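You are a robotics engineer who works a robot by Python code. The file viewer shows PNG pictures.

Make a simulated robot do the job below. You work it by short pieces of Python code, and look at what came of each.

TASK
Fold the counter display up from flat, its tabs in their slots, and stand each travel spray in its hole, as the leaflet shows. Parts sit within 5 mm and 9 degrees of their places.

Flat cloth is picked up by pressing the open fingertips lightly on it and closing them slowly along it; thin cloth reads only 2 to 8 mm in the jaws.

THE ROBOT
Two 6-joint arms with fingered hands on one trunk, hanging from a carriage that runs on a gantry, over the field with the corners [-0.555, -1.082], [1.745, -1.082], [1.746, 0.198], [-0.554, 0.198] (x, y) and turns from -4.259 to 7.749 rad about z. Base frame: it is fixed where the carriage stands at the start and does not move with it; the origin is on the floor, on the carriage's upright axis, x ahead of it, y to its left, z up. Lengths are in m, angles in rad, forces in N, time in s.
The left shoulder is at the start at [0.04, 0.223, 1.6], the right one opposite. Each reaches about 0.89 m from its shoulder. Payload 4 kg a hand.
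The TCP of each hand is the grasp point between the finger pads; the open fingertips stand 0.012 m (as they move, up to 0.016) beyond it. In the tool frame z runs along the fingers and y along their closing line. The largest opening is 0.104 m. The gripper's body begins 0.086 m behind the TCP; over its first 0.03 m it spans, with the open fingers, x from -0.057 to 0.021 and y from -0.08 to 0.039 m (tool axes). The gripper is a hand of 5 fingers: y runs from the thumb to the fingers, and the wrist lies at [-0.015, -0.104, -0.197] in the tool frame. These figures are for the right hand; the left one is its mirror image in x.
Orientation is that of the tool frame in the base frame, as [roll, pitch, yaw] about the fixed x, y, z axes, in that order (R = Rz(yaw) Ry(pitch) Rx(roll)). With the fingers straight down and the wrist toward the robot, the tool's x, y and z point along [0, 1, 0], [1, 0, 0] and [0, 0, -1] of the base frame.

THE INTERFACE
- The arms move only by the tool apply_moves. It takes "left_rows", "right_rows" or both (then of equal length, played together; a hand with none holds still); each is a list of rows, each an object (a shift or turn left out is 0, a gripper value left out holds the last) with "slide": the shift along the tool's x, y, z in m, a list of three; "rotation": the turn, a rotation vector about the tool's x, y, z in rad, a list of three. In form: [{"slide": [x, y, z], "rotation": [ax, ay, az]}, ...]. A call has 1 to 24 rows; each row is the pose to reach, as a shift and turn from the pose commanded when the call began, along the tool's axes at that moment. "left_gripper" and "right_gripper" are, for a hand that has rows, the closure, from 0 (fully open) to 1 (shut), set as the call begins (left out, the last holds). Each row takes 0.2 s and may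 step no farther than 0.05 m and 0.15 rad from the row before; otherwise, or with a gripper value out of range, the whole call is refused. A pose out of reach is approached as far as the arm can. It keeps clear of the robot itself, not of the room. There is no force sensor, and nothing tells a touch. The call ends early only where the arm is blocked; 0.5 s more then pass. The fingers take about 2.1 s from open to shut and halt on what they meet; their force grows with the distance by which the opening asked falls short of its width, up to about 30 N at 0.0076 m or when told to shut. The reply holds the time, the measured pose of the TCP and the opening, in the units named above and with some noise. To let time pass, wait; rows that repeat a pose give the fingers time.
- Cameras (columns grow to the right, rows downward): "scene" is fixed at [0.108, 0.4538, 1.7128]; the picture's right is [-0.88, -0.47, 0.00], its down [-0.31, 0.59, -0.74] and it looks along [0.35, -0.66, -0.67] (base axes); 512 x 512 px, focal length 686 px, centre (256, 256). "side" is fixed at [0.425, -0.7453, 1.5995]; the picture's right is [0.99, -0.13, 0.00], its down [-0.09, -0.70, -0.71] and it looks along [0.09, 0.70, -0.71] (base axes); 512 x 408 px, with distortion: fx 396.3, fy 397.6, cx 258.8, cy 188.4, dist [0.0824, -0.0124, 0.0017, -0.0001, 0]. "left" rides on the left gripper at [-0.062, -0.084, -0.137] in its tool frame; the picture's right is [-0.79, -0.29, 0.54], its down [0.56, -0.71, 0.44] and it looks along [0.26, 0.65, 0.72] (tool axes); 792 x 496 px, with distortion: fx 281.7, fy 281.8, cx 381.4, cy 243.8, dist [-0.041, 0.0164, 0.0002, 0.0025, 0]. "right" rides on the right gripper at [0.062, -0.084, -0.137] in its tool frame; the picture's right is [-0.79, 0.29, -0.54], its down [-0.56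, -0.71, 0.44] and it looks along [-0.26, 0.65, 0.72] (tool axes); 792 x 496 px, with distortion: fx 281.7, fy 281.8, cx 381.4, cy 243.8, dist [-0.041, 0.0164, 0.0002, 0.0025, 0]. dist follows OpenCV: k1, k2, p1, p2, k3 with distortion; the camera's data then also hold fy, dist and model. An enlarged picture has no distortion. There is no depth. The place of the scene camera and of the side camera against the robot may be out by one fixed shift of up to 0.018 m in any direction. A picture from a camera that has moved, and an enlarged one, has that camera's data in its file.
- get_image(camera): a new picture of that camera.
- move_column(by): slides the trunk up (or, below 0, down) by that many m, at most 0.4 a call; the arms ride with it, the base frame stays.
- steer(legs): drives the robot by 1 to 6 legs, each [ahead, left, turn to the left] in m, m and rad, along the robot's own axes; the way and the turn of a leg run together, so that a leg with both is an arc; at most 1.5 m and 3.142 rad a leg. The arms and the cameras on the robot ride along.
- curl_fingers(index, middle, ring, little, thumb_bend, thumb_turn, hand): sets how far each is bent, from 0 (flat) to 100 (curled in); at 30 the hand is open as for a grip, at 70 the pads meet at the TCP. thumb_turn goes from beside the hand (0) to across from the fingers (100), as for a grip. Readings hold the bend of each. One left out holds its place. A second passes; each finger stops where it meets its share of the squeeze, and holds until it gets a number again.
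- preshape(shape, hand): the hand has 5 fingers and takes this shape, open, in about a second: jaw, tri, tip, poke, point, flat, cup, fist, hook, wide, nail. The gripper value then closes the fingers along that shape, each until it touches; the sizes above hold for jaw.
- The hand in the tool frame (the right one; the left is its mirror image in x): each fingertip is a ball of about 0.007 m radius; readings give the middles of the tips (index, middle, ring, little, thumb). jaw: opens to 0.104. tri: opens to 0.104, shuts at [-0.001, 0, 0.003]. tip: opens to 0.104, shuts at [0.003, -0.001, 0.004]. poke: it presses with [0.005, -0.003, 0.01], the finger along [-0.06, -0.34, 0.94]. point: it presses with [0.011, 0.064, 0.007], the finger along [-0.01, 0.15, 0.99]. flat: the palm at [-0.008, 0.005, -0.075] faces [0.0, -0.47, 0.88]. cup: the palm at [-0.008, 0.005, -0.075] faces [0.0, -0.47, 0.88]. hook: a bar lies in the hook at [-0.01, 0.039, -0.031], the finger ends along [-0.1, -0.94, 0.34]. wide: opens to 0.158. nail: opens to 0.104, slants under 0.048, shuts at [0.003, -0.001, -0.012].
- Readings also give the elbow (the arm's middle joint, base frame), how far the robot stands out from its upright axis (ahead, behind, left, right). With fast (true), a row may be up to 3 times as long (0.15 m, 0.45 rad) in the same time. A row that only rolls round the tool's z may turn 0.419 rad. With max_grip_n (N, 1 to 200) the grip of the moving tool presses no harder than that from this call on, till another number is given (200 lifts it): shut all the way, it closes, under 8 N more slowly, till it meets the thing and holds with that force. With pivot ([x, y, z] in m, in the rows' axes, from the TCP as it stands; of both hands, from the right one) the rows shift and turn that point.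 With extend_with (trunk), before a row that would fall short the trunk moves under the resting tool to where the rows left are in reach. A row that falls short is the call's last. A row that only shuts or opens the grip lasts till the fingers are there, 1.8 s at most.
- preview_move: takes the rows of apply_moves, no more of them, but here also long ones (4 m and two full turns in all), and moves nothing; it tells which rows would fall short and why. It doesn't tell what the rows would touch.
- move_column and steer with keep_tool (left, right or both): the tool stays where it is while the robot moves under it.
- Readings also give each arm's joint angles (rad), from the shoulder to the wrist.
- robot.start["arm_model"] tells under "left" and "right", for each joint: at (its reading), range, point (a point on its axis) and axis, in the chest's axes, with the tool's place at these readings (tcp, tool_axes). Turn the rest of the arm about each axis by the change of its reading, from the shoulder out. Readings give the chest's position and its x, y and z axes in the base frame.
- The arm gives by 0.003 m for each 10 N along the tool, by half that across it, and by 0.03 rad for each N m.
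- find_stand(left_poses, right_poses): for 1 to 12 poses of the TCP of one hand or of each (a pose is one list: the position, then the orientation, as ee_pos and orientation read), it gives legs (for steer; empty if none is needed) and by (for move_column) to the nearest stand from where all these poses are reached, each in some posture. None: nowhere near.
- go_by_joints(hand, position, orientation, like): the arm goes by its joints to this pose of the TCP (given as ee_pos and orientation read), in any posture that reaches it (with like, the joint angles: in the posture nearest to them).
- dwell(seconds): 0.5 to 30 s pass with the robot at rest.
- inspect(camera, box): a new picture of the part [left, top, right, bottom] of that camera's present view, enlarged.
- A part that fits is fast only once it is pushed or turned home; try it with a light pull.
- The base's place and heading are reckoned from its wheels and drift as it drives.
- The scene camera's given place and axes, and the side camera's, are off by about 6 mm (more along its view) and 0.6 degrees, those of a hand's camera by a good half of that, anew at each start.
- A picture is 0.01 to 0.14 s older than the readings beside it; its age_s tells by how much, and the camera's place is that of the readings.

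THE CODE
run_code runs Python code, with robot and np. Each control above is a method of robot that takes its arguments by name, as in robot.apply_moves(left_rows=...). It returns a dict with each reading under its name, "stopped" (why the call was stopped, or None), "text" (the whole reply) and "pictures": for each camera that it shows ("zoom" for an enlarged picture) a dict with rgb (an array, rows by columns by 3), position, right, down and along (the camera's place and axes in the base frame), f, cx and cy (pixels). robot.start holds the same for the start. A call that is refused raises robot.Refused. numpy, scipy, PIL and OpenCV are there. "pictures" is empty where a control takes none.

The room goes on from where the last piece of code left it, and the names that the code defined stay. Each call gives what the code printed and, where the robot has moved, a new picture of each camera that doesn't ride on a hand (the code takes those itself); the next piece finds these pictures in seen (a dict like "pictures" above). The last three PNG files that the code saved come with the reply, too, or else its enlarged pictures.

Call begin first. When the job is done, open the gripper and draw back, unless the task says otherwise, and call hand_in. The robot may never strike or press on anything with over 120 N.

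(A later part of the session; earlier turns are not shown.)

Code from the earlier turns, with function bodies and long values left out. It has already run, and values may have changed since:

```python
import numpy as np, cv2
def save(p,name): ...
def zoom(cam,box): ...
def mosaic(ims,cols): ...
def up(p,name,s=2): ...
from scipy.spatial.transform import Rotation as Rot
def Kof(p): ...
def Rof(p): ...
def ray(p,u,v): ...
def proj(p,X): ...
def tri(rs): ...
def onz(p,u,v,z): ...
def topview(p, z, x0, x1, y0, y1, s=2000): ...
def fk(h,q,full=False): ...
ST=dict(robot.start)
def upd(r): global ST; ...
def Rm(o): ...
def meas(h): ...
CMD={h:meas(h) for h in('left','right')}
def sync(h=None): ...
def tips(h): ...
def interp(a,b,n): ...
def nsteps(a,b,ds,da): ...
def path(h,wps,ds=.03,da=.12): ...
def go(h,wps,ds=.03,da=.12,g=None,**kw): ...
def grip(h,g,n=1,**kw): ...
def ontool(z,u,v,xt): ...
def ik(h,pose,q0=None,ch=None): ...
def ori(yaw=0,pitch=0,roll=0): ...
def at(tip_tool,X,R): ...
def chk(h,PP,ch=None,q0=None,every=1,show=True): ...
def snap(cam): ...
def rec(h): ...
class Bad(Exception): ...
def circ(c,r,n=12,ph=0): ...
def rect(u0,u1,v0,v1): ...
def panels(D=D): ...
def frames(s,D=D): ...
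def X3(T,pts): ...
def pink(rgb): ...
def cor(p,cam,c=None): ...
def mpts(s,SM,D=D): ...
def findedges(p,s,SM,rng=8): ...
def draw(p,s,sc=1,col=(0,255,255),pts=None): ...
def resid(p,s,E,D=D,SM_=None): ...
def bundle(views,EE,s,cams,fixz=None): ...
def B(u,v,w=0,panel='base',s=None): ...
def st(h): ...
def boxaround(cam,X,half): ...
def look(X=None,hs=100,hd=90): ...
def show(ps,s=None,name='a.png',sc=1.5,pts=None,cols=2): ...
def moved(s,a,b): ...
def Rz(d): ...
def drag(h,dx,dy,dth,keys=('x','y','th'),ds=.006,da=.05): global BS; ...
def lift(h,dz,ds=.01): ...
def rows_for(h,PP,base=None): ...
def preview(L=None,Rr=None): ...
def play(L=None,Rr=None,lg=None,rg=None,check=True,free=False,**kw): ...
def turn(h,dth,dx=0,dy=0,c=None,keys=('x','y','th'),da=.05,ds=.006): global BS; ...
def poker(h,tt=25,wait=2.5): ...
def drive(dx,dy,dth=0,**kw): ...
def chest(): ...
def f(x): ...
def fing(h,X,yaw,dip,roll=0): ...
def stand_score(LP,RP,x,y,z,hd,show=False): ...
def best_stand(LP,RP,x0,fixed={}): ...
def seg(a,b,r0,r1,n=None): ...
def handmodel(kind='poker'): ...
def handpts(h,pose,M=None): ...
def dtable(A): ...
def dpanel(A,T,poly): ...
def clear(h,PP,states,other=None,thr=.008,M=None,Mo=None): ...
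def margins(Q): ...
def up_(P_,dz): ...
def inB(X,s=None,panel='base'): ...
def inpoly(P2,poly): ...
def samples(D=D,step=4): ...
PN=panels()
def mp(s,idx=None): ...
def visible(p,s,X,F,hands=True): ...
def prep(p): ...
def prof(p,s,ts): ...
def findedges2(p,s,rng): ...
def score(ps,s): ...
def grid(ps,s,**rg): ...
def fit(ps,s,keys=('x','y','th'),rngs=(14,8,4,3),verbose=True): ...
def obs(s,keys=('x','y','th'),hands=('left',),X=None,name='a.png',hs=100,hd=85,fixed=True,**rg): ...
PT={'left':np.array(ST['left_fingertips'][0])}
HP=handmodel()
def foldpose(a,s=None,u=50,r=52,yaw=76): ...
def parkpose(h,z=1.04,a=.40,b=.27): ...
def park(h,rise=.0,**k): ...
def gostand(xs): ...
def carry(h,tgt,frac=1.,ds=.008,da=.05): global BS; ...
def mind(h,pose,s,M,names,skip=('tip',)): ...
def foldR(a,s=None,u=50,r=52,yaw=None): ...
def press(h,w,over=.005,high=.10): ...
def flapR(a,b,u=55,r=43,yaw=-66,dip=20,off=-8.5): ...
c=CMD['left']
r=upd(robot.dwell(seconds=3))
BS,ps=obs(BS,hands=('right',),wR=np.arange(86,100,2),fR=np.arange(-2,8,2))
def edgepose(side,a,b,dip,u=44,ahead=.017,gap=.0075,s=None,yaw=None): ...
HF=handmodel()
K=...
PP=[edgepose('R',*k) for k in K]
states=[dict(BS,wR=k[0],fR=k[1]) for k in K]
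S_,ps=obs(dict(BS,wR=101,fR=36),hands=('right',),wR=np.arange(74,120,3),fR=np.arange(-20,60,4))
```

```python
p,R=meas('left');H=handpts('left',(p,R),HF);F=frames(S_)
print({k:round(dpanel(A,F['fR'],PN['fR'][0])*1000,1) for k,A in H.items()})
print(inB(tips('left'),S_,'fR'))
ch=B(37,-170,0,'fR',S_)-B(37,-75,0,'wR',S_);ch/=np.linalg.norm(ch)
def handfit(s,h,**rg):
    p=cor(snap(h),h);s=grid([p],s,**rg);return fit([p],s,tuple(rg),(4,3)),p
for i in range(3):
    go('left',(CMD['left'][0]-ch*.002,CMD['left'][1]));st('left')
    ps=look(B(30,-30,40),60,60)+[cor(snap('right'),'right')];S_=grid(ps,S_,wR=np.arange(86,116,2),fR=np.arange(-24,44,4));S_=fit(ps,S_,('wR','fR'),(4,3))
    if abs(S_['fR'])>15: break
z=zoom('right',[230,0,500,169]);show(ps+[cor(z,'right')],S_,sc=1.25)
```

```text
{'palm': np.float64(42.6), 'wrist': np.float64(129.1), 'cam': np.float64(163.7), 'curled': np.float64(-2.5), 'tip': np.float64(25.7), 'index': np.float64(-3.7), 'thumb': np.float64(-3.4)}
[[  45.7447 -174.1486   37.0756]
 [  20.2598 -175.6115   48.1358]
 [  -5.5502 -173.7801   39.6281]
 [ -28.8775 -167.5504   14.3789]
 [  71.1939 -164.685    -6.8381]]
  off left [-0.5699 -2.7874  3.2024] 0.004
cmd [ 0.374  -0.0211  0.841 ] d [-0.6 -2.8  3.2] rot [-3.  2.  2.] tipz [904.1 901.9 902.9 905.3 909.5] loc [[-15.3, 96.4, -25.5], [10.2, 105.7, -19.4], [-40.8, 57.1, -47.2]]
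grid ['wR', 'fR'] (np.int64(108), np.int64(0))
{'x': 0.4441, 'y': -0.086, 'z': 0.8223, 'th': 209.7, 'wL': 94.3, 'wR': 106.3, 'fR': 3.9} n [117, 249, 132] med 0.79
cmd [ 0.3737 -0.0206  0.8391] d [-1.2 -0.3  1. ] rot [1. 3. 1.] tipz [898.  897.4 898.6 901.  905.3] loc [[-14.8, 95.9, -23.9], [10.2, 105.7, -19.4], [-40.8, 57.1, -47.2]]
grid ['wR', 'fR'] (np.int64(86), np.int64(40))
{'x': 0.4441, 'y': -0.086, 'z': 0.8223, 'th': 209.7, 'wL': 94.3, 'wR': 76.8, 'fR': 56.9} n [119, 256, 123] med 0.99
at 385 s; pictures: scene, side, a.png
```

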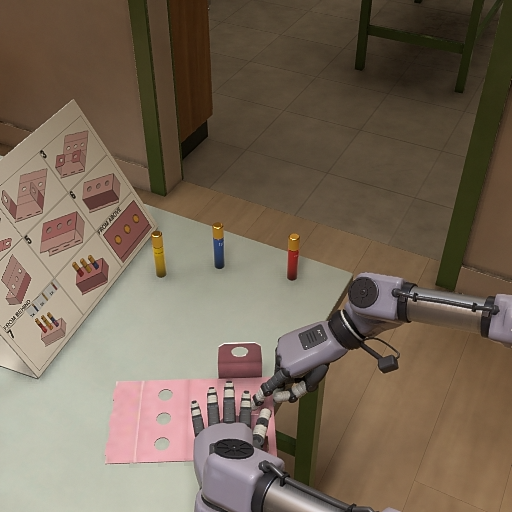

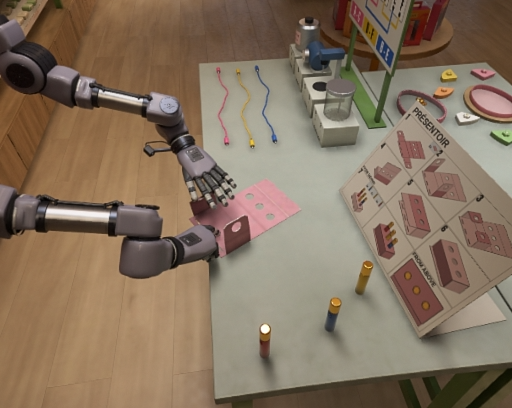

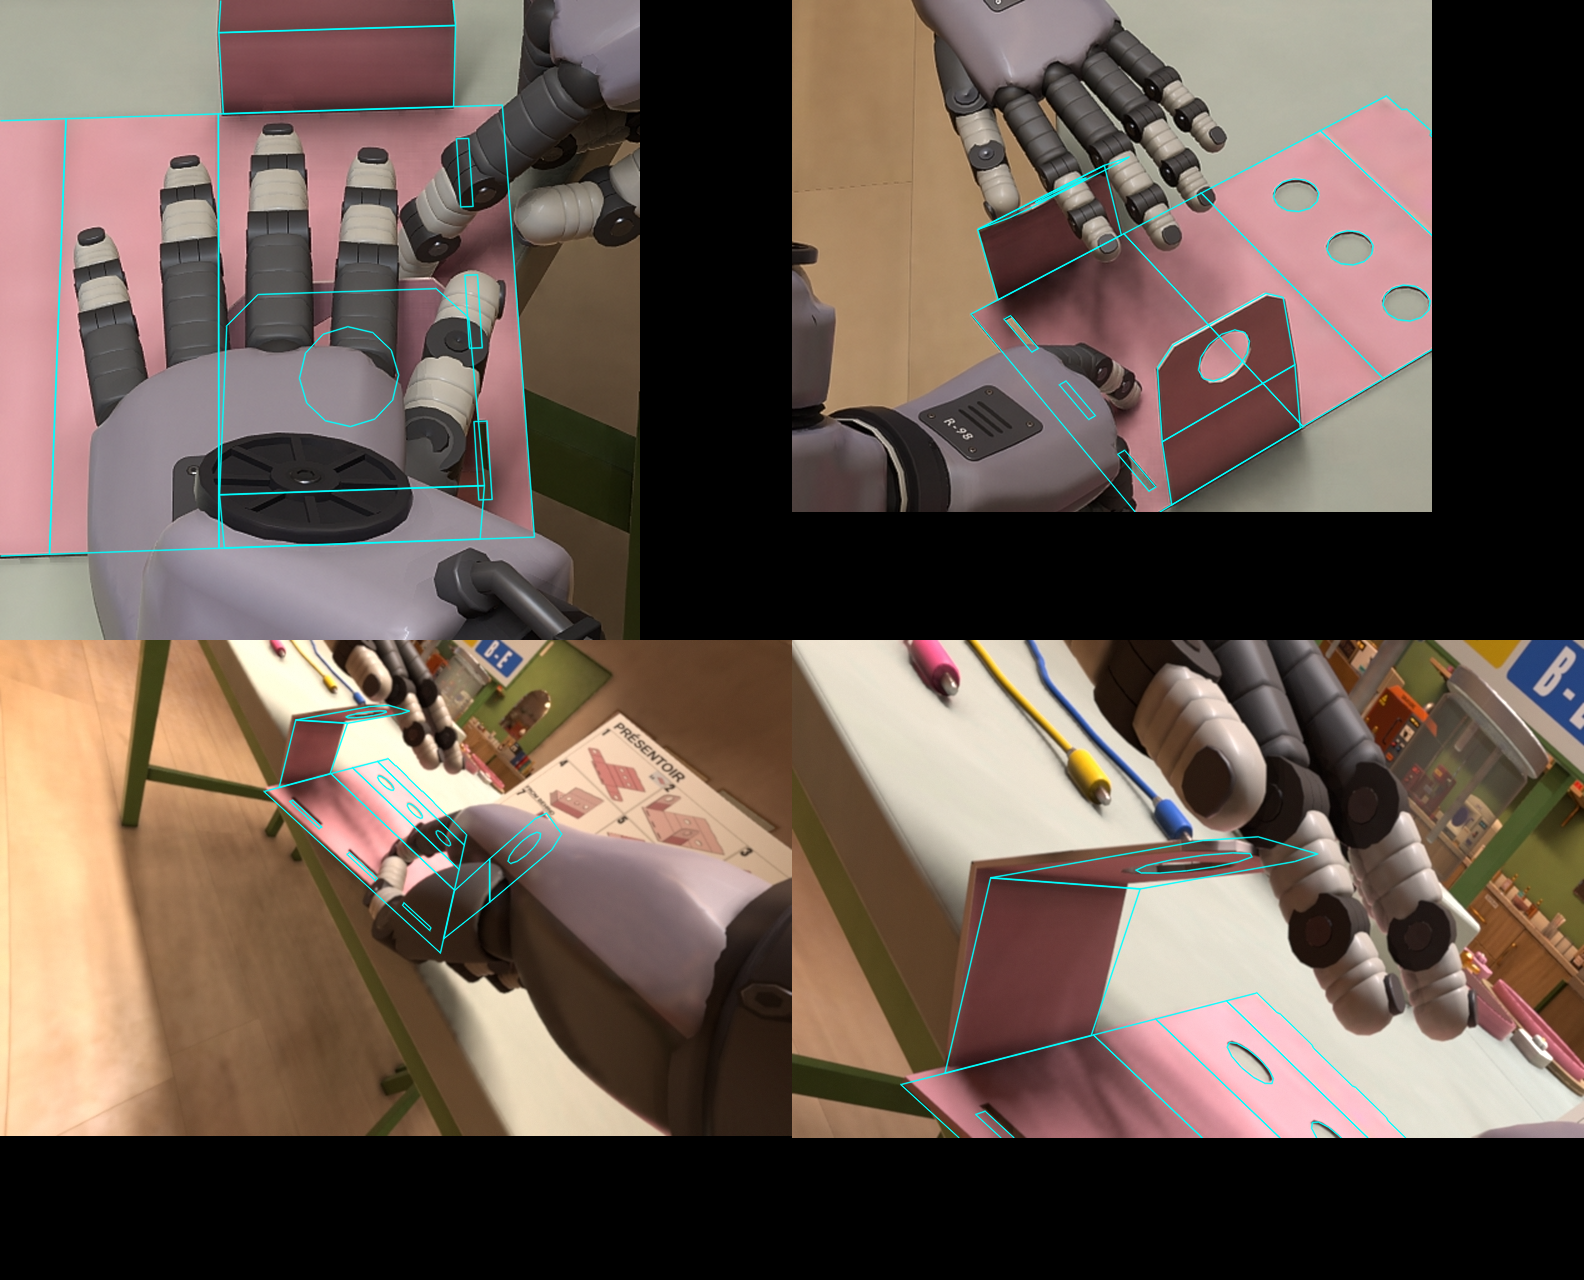

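```python
def tipedge(side,a,b,s=None):
    s=dict(BS if s is None else s);s['w'+side]=a;s['f'+side]=b;return B(37,170 if side=='L' else -170,-.75,'f'+side,s)
c=CMD['left'];d=tipedge('R',90,66)-tipedge('R',74,60);print(d)
PP=[(c[0]+d*t,c[1]) for t in np.linspace(.2,1,5)]
clear('left',PP,dict(BS,wR=90,fR=66),CMD['right'],M=HF,Mo=HP)
play(L=PP);st('left')
S_,ps=obs(dict(BS,wR=90,fR=66),hands=('right',),name='b.png',wR=np.arange(76,104,2),fR=np.arange(50,80,3))
c=CMD['left'];go('left',[(c[0]+Rz(-60)@np.array([-.008,0,.016]),c[1]),(c[0]+Rz(-60)@np.array([-.04,0,.06]),c[1])],ds=.006)
BS,ps=obs(dict(BS,wR=90,fR=42),hands=('right',),wR=np.arange(76,104,2),fR=np.arange(20,66,3))
```

```text
[ 0.0116 -0.0204 -0.0146]
left clear: {'index/fR': (1.9, 4), 'curled/fR': (3.2, 4), 'thumb/fR': (-5.3, 4), 'thumb/wR': (7.3, 4)}
cmd [ 0.3853 -0.0409  0.8245] d [-1.   0.9 -0.5] rot [ 4.  2. -0.] tipz [882.8 881.2 882.4 884.9 889. ] loc [[-16.0, 96.0, -25.0], [10.2, 105.7, -19.4], [-40.8, 57.1, -47.2]]
grid ['wR', 'fR'] (np.int64(102), np.int64(50))
{'x': 0.4441, 'y': -0.086, 'z': 0.8223, 'th': 209.8, 'wL': 94.3, 'wR': 103.9, 'fR': 47.9} n [242, 277, 144] med 0.57
grid ['wR', 'fR'] (np.int64(92), np.int64(38))
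{'x': 0.4441, 'y': -0.086, 'z': 0.8223, 'th': 209.7, 'wL': 94.3, 'wR': 90.5, 'fR': 39.3} n [219, 324, 186] med 0.54
at 390 s; pictures: scene, side, b.png, a.png
```

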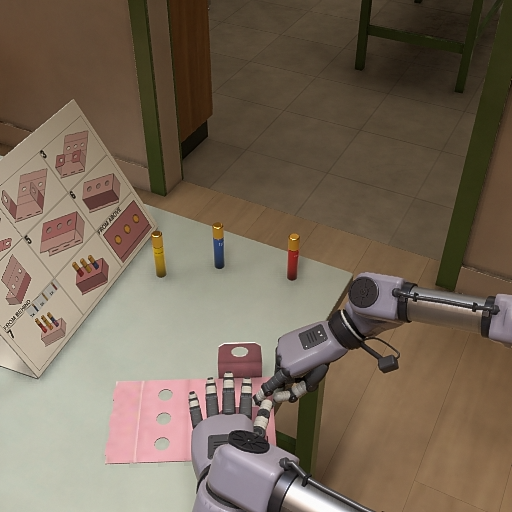

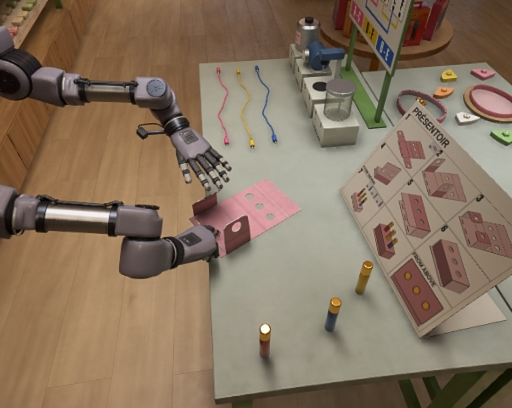

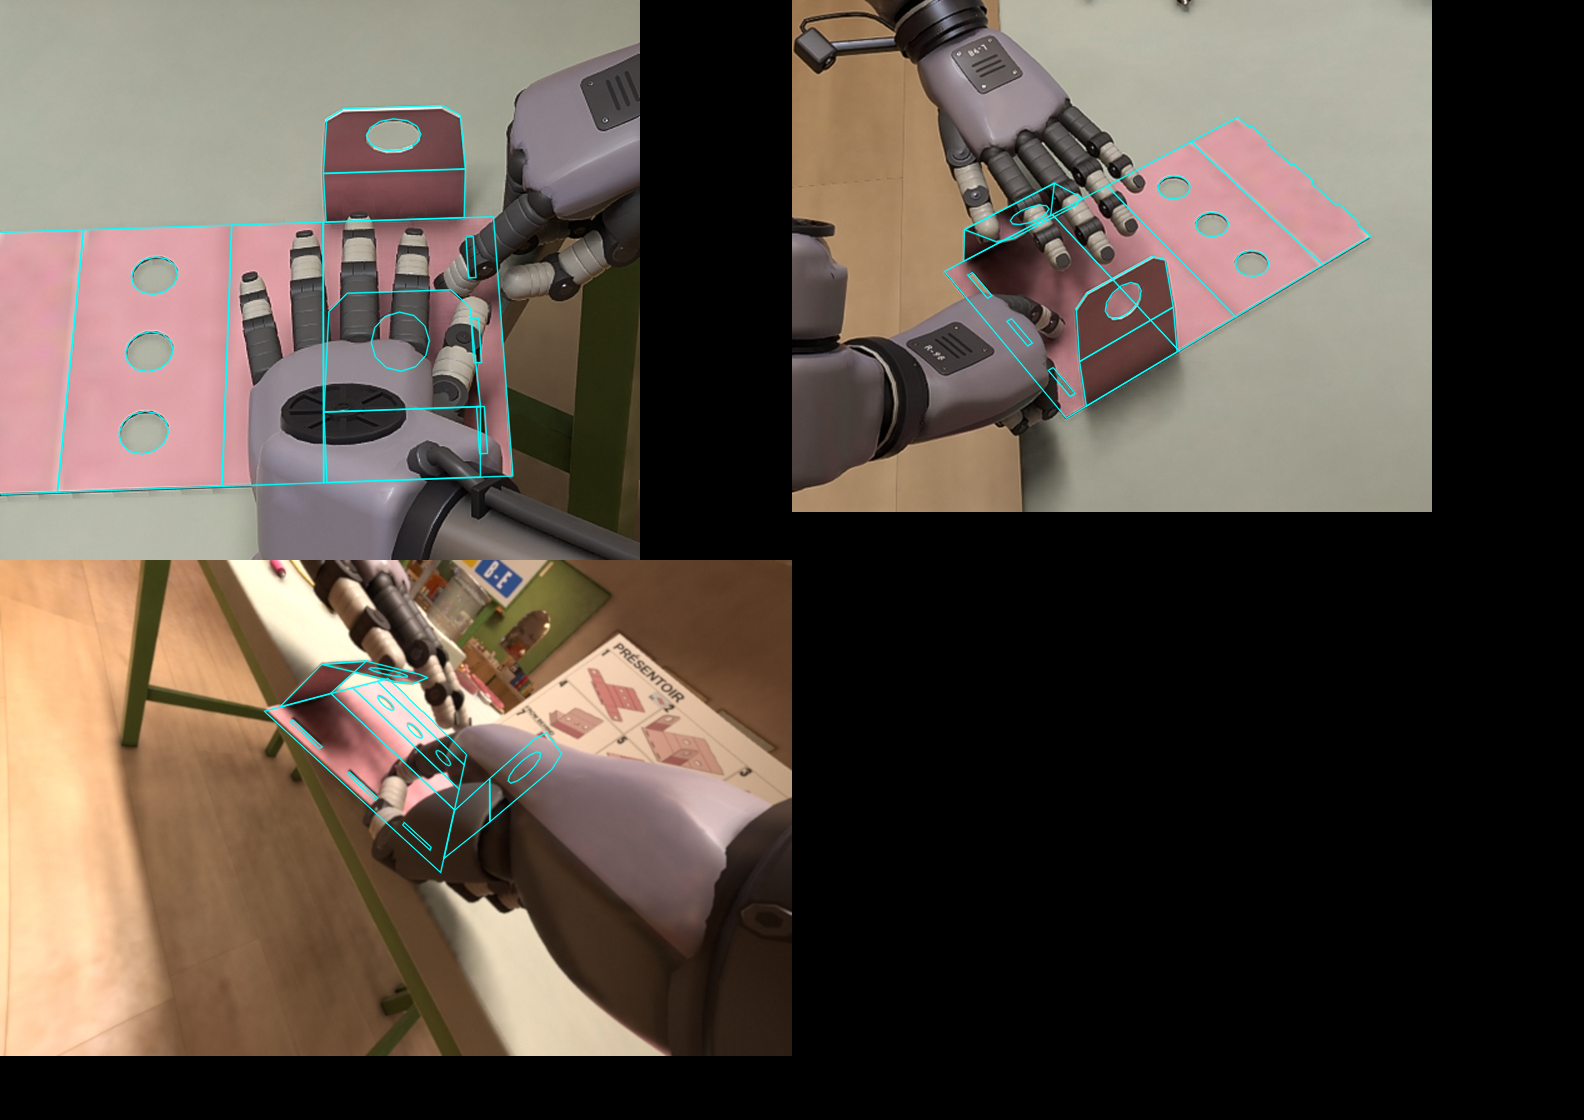

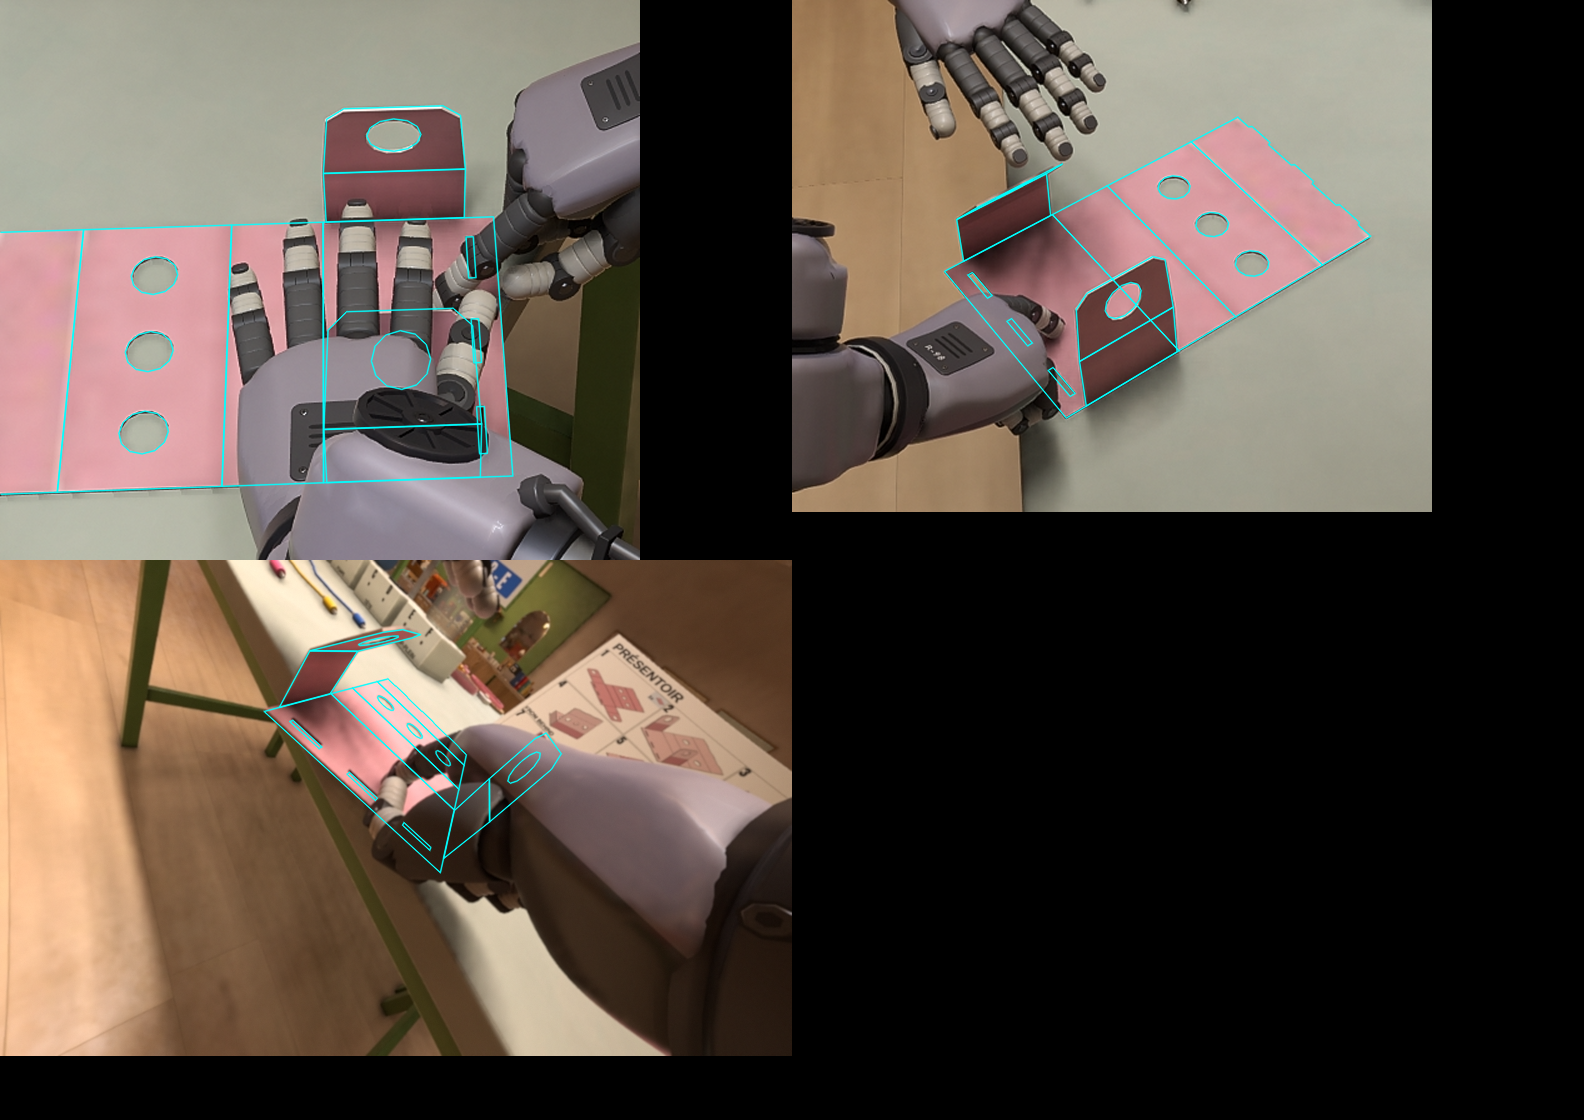

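```python
upd(robot.preshape(shape='point',hand='left'));upd(robot.dwell(seconds=2.5));PT['left']=np.array(ST['left_fingertips'][0]);print(PT)
def facepose(side,a,b,u=17,r0=44,b0=40,yaw=-72,pit=-12,off=-8.3,s=None):
    s=dict(BS if s is None else s);s['w'+side]=a;s['f'+side]=b;sg=1 if side=='L' else -1;h='right' if side=='L' else 'left'
    r=r0-7*np.radians(a+b-90-b0)
    return at(PT[h],B(u,sg*(117.5+r),off,'f'+side,s),ori(yaw,pit))
K=[(90,25),(91,39)]+[(94,b) for b in range(45,116,5)]
PP=[facepose('R',*k) for k in K];states=[dict(BS,wR=k[0],fR=max(39,k[1])) for k in K]
clear('left',PP,states,CMD['right'],M=HP,Mo=HP);chk('left',PP)
ap=path('left',[up_(PP[0],.04),PP[0]],ds=.015);clear('left',ap,BS,CMD['right'],M=HP,Mo=HP)
go('left',[up_(PP[0],.04)],free=True);go('left',[PP[0]],ds=.012,free=True)
play(L=path('left',PP[1:11],ds=.005));st('left')
S_,ps=obs(dict(BS,wR=94,fR=85),hands=('right',),wR=np.arange(80,116,2),fR=np.arange(55,100,3))
```

```text
{'left': array([-0.0113,  0.0621,  0.    ]), 'right': array([ 0.0114,  0.0632, -0.0011])}
left clear: {'tip/fR': (-0.9, 1), 'thumb/fR': (1.8, 16), 'thumb/wR': (1.9, 16), 'index/fR': (6.2, 16)}
left maxerr 0.0000 maxstep 0.21 qend [ 0.64 -0.14  0.    0.57  0.81 -0.98 -1.54] min|q6| 0.98 q2min -0.16
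left clear: {'tip/fR': (7.4, 0)}
cmd [ 0.4043 -0.0035  0.8607] d [-0.3  0.9  0.8] rot [4. 1. 2.] tipz [874.2 916.2 920.3 925.2 894.1] loc [[-11.3, 62.1, 0.0], [9.0, -6.6, -57.3], [-18.2, 31.7, -26.7]]
grid ['wR', 'fR'] (np.int64(80), np.int64(61))
{'x': 0.444, 'y': -0.0861, 'z': 0.8223, 'th': 209.8, 'wL': 94.3, 'wR': 76.1, 'fR': 66.6} n [170, 293, 90] med 0.64
at 399 s; pictures: scene, side, a.png
```

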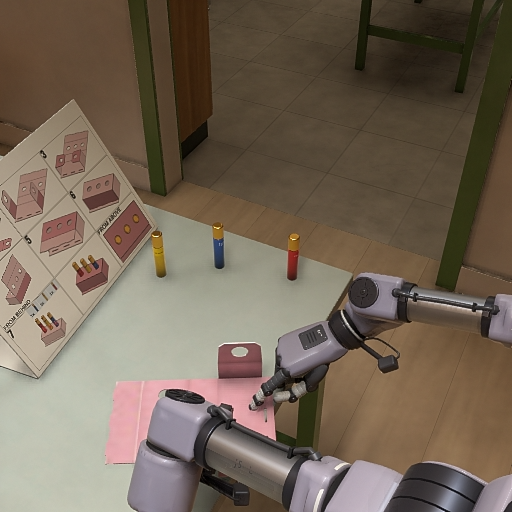

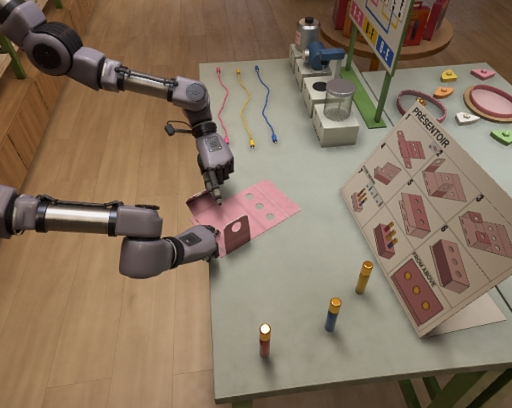

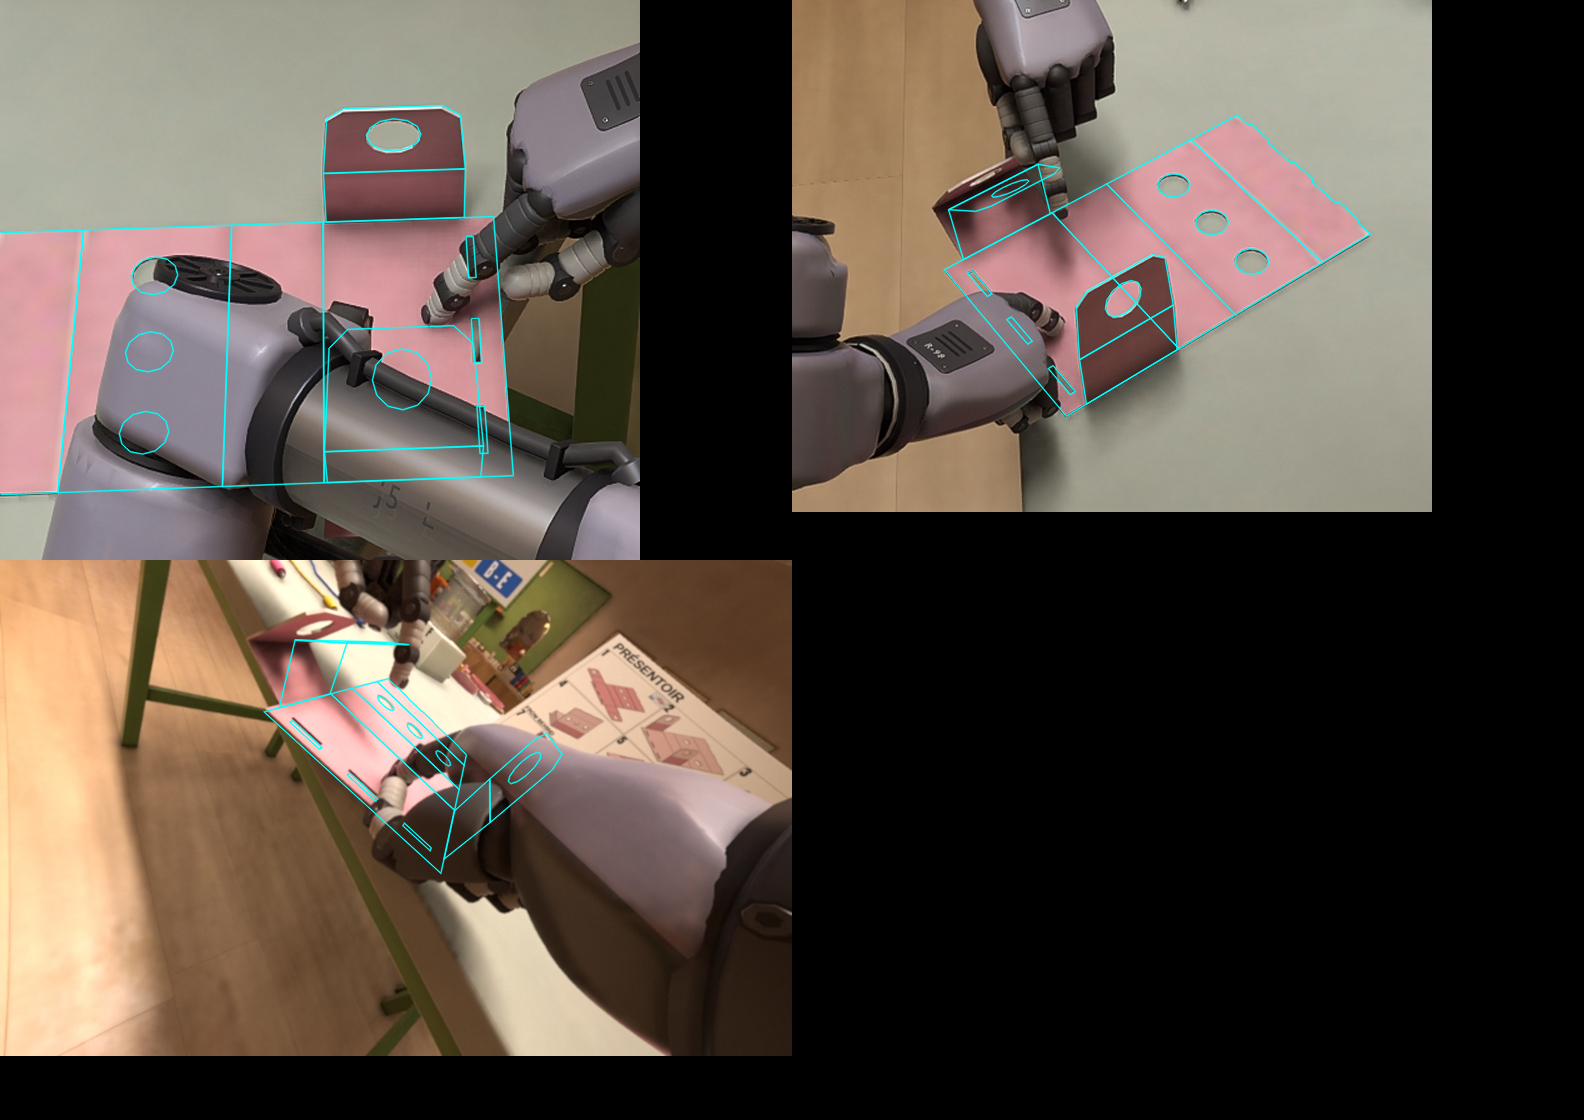

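```python
S_=grid(ps[1:],BS,wR=np.arange(36,90,3),fR=np.arange(40,100,4));S_=fit(ps[1:],S_,('wR','fR'),(5,3))
print(inB(tips('left')[[0,4]]),inB(tips('left')[[0,4]],S_,'fR'))
z=cor(zoom('right',[220,0,480,163]),'right');z2=look(B(30,-50,50),40,40)[1];z3=cor(snap('left'),'left')
show([z,z2,z3],S_,pts=tips('left')[[0,4]],sc=1.25)
c=CMD['left'];go('left',[(c[0]+[0,0,.03],c[1]),(c[0]+Rz(-60)@np.array([-.03,0,.08]),c[1])],ds=.012)
BS,ps=obs(dict(BS,wR=90,fR=42),hands=('right','left'),name='b.png',wR=np.arange(66,104,2),fR=np.arange(20,76,3))
```

```text
grid ['wR', 'fR'] (np.int64(36), np.int64(92))
{'x': 0.4441, 'y': -0.086, 'z': 0.8223, 'th': 209.7, 'wL': 94.3, 'wR': 27.6, 'fR': 98.9} n [318, 151] med 0.63
[[ 16.7346 -35.0522  51.8776]
 [ 16.3912 -70.9308  71.8092]] [[  16.7346 -189.5388   43.2281]
 [  16.3912 -184.2105    2.5323]]
grid ['wR', 'fR'] (np.int64(66), np.int64(56))
{'x': 0.4438, 'y': -0.0861, 'z': 0.8223, 'th': 209.9, 'wL': 94.3, 'wR': 53.4, 'fR': 71.7} n [136, 320, 137, 251] med 0.64
at 401 s; pictures: scene, side, a.png, b.png
```

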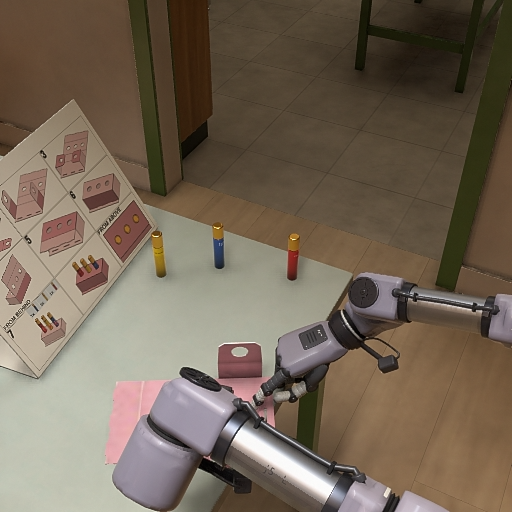

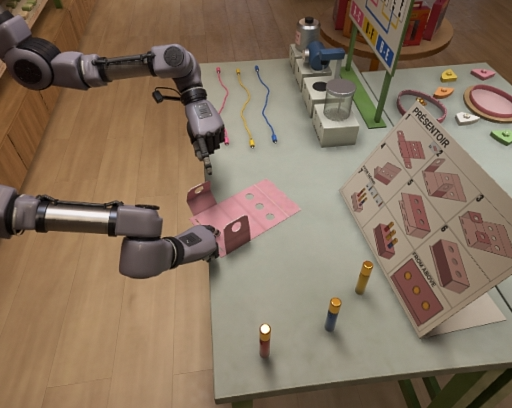

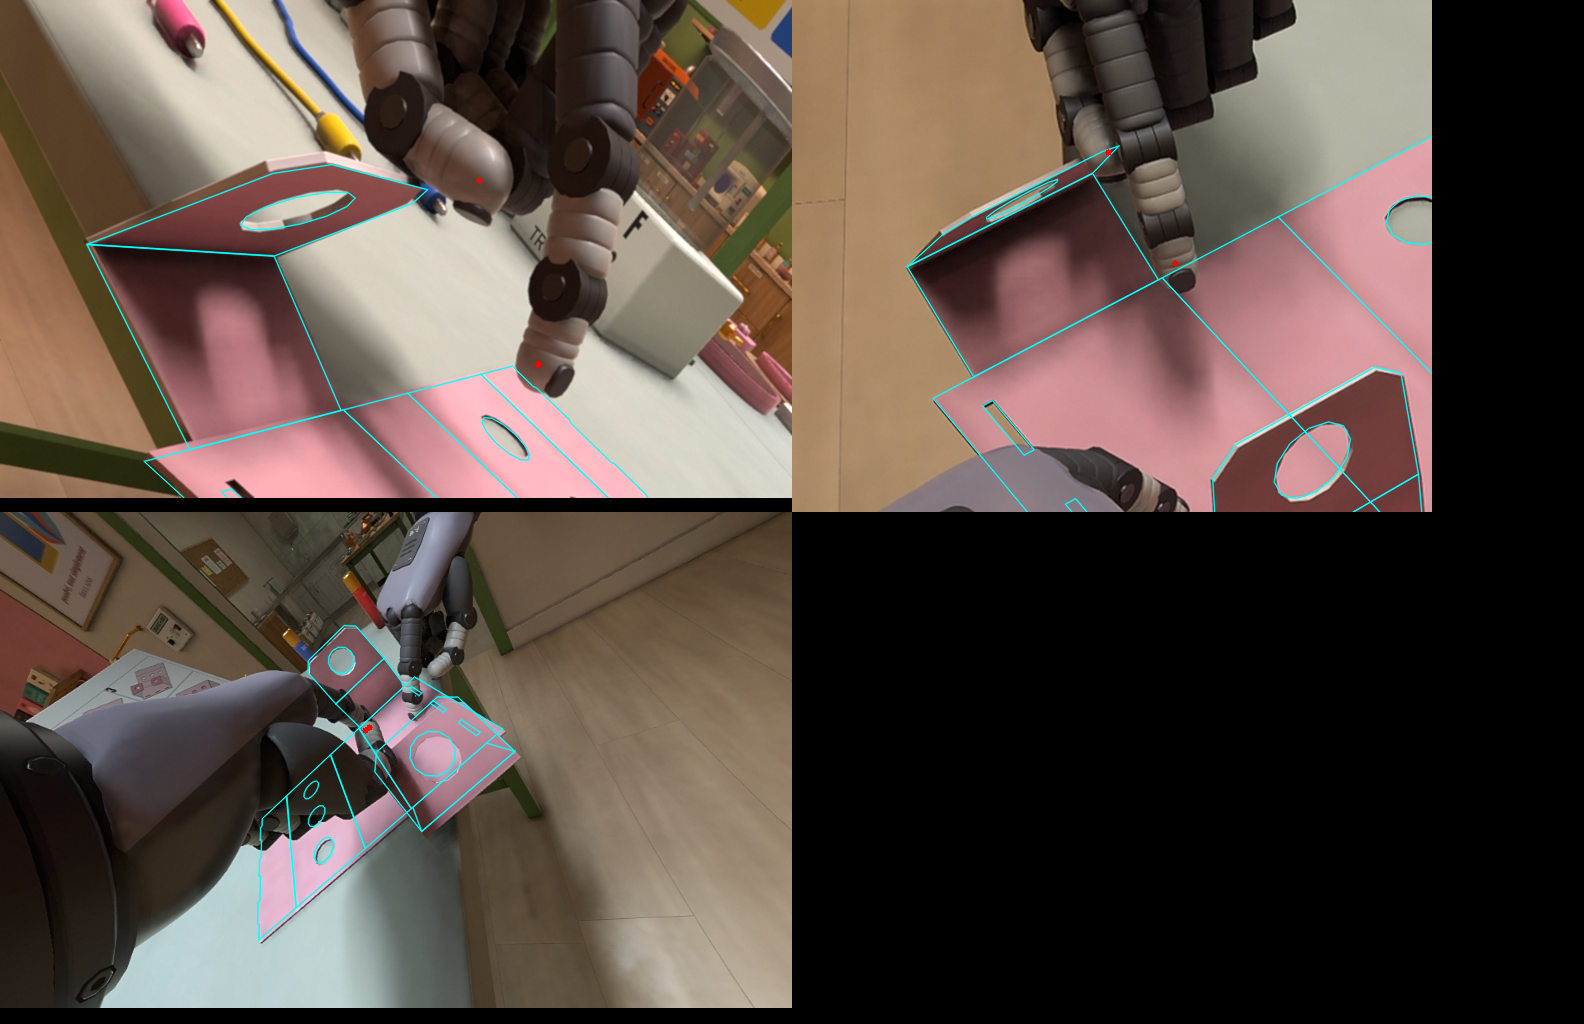

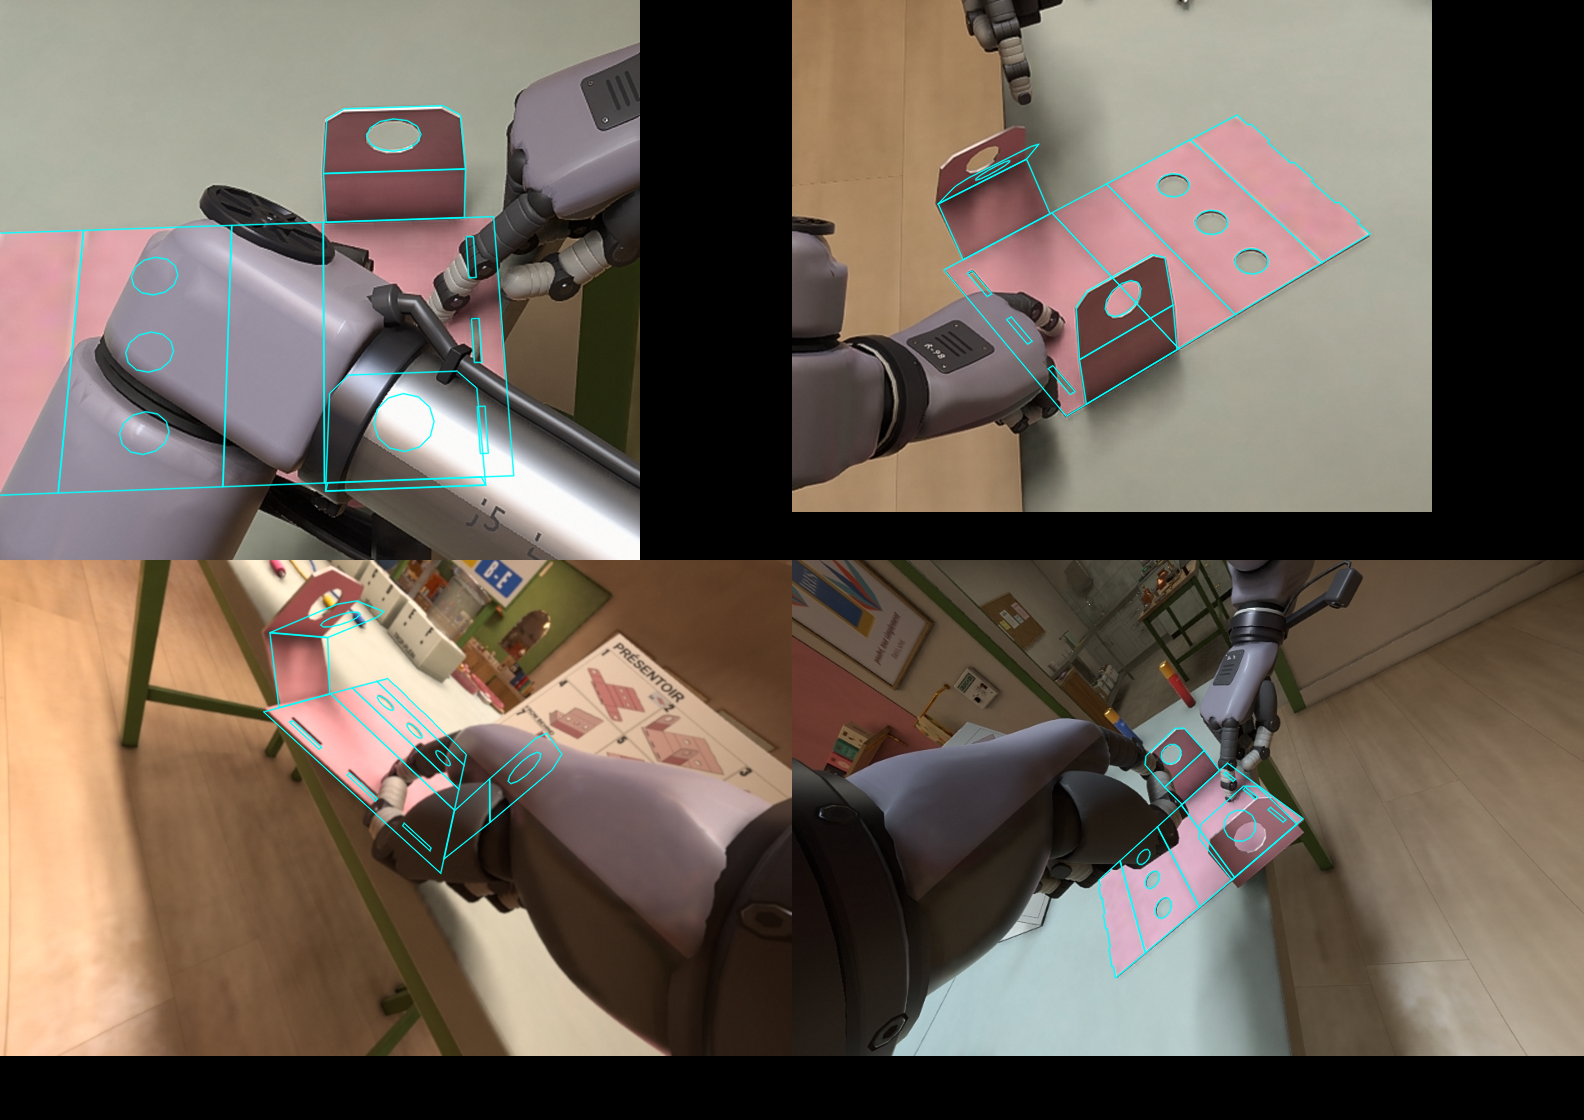

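```python
BS=grid(ps[1:],BS,wR=np.arange(40,60,2),fR=np.arange(45,75,3));BS=fit(ps[1:],BS,('x','y','th','wR','fR'),(5,3))
a0,b0=BS['wR'],BS['fR'];f0=a0+b0-90
def fp(a,b,**k): return facepose('R',a,b,u=18,r0=44,b0=f0,**k)
K=[(a0-6,b0-8),(a0,b0)]+[(a,b0+(a-a0)*.3) for a in np.arange(a0+5,118,5)]
PP=[fp(*k) for k in K];states=[dict(BS,wR=max(a0,k[0]),fR=max(b0,k[1])) for k in K]
clear('left',PP,states,CMD['right'],M=HP,Mo=HP);chk('left',PP)
o_=(PP[0][0]+Rz(-60)@np.array([-.015,0,.0]),PP[0][1]);wps=[(np.r_[o_[0][:2],CMD['left'][0][2]],o_[1]),o_,PP[0]]
ap=path('left',wps,ds=.012);clear('left',ap,BS,CMD['right'],M=HP,Mo=HP)
go('left',wps,ds=.012,free=True)
play(L=path('left',PP[1:7],ds=.005));st('left');print(K[6])
S_,ps=obs(dict(BS,wR=K[6][0],fR=K[6][1]),hands=('right',),wR=np.arange(50,100,3),fR=np.arange(45,90,3));print(inB(tips('left')[0],S_,'fR'))
```

```text
grid ['wR', 'fR'] (np.int64(44), np.int64(63))
{'x': 0.4439, 'y': -0.0861, 'z': 0.8223, 'th': 209.7, 'wL': 94.3, 'wR': 42.9, 'fR': 64.5} n [338, 181, 275] med 0.67
left clear: {'tip/fR': (-1.1, 1), 'thumb/wR': (5.1, 16), 'thumb/fR': (5.4, 16), 'index/fR': (7.2, 16)}
left maxerr 0.0016 maxstep 0.16 qend [ 0.77 -0.15  0.    0.32  0.88 -0.88 -1.64] min|q6| 0.88 q2min -0.16
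left clear: {}
cmd [0.3877 0.0234 0.8809] d [-0.7  0.4  1.2] rot [4. 1. 2.] tipz [894.8 936.8 940.9 945.8 914.8] loc [[-11.3, 62.1, 0.0], [9.0, -6.6, -57.3], [-16.5, 30.0, -27.1]]
(np.float64(67.88639659136194), np.float64(71.99696507993607))
grid ['wR', 'fR'] (np.int64(71), np.int64(66))
{'x': 0.444, 'y': -0.086, 'z': 0.8223, 'th': 209.7, 'wL': 94.3, 'wR': 70.3, 'fR': 68.3} n [203, 344, 220] med 0.62
[[  18.3802 -156.1658   -9.2129]]
at 408 s; pictures: scene, side, a.png
```

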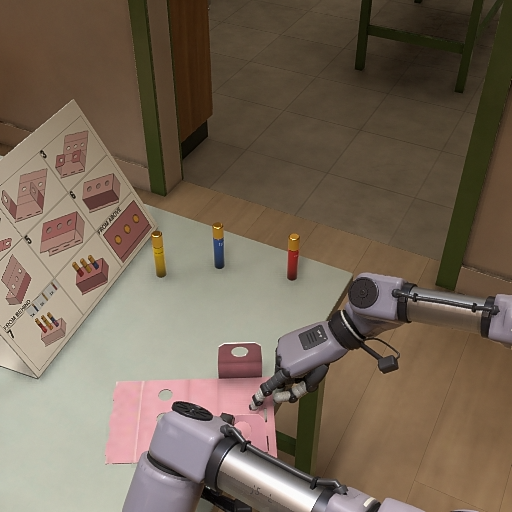

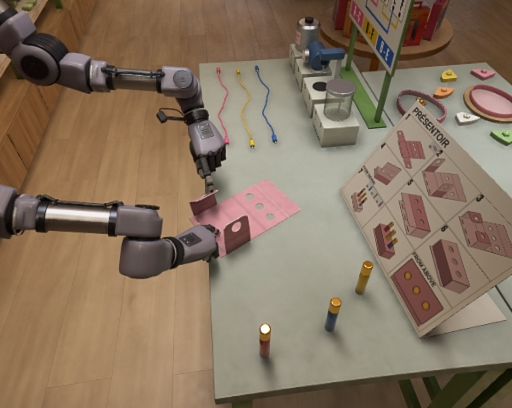

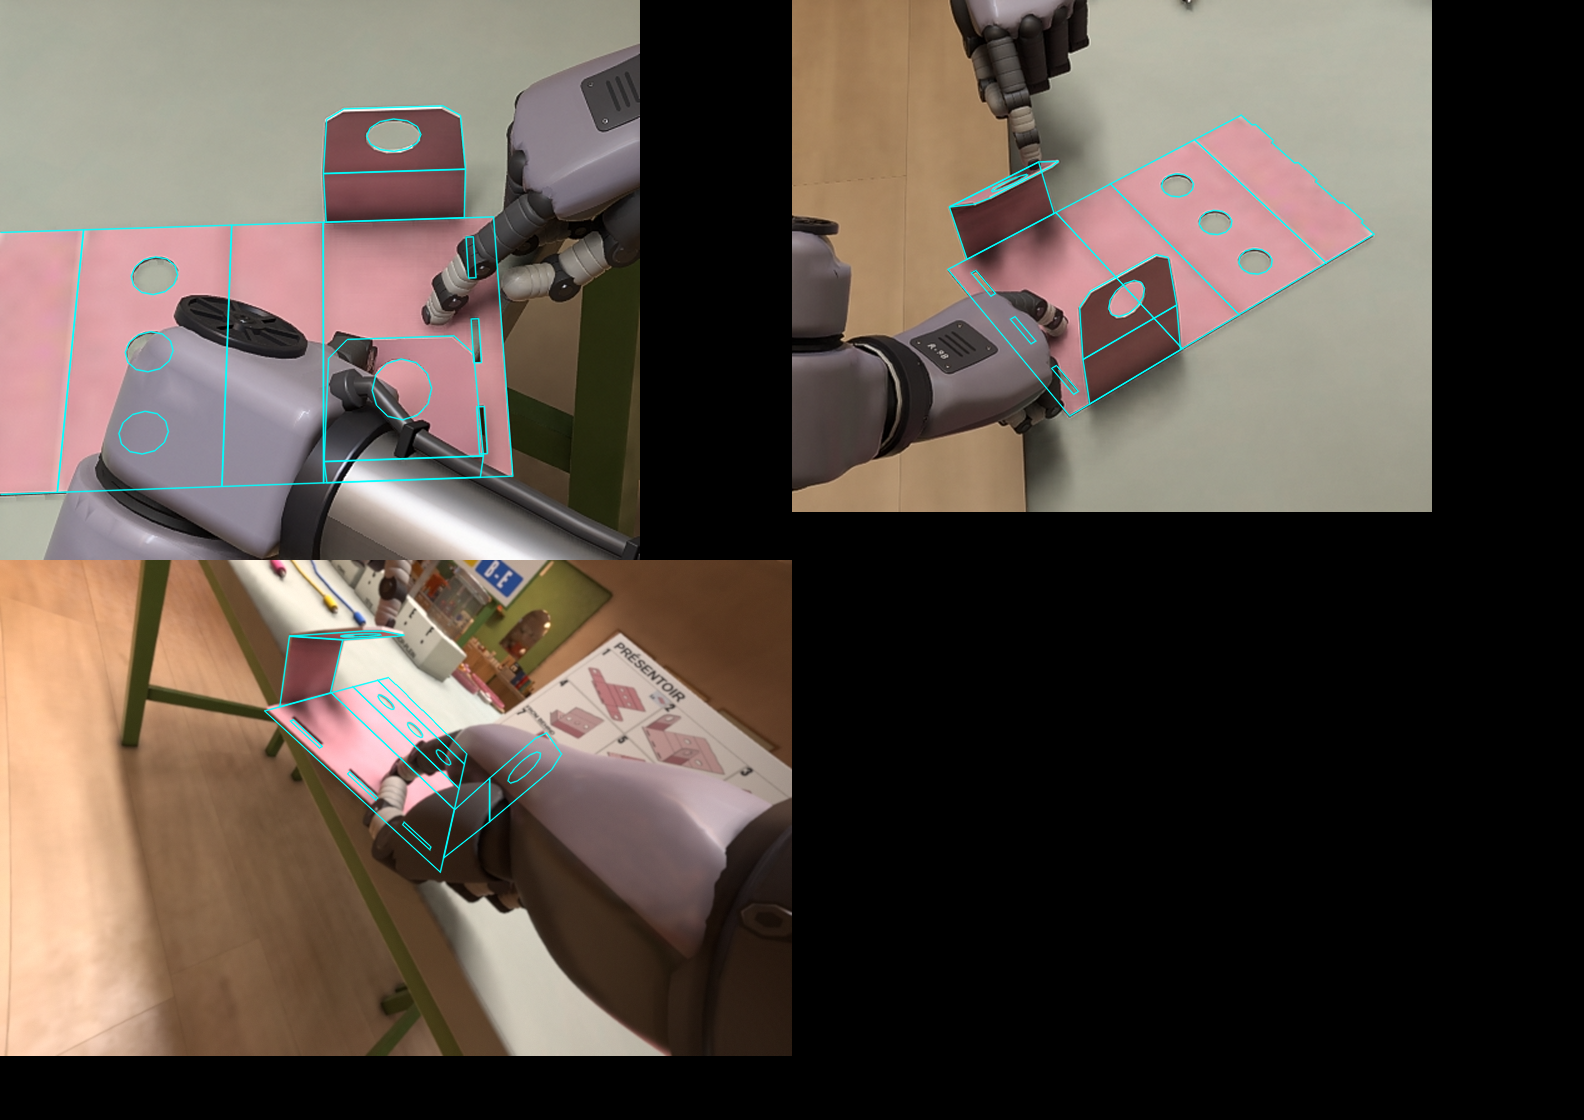

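```python
play(L=path('left',PP[7:16],ds=.005));st('left');print(K[15],ST['left_joint angles'])
S_,ps=obs(dict(BS,wR=K[15][0],fR=K[15][1]),hands=('right',),wR=np.arange(96,130,3),fR=np.arange(60,100,3));print(inB(tips('left')[0],S_,'fR'))
```

```text
cmd [ 0.408  -0.0123  0.846 ] d [-1.3 -0.6 -0.4] rot [4. 1. 2.] tipz [858.1 900.3 904.4 909.3 878.3] loc [[-10.9, 63.0, 0.4], [9.0, -6.6, -57.3], [-16.5, 30.0, -27.1]]
(np.float64(112.88639659136194), np.float64(85.49696507993607)) [0.682, -0.161, 0.0, 0.506, 0.806, -0.953, -1.539]
grid ['wR', 'fR'] (np.int64(102), np.int64(87))
{'x': 0.4441, 'y': -0.0862, 'z': 0.8223, 'th': 209.8, 'wL': 94.3, 'wR': 102.8, 'fR': 88.8} n [176, 320, 177] med 0.58
[[  19.1711 -159.4971   -2.8073]]
at 412 s; pictures: scene, side, a.png
```

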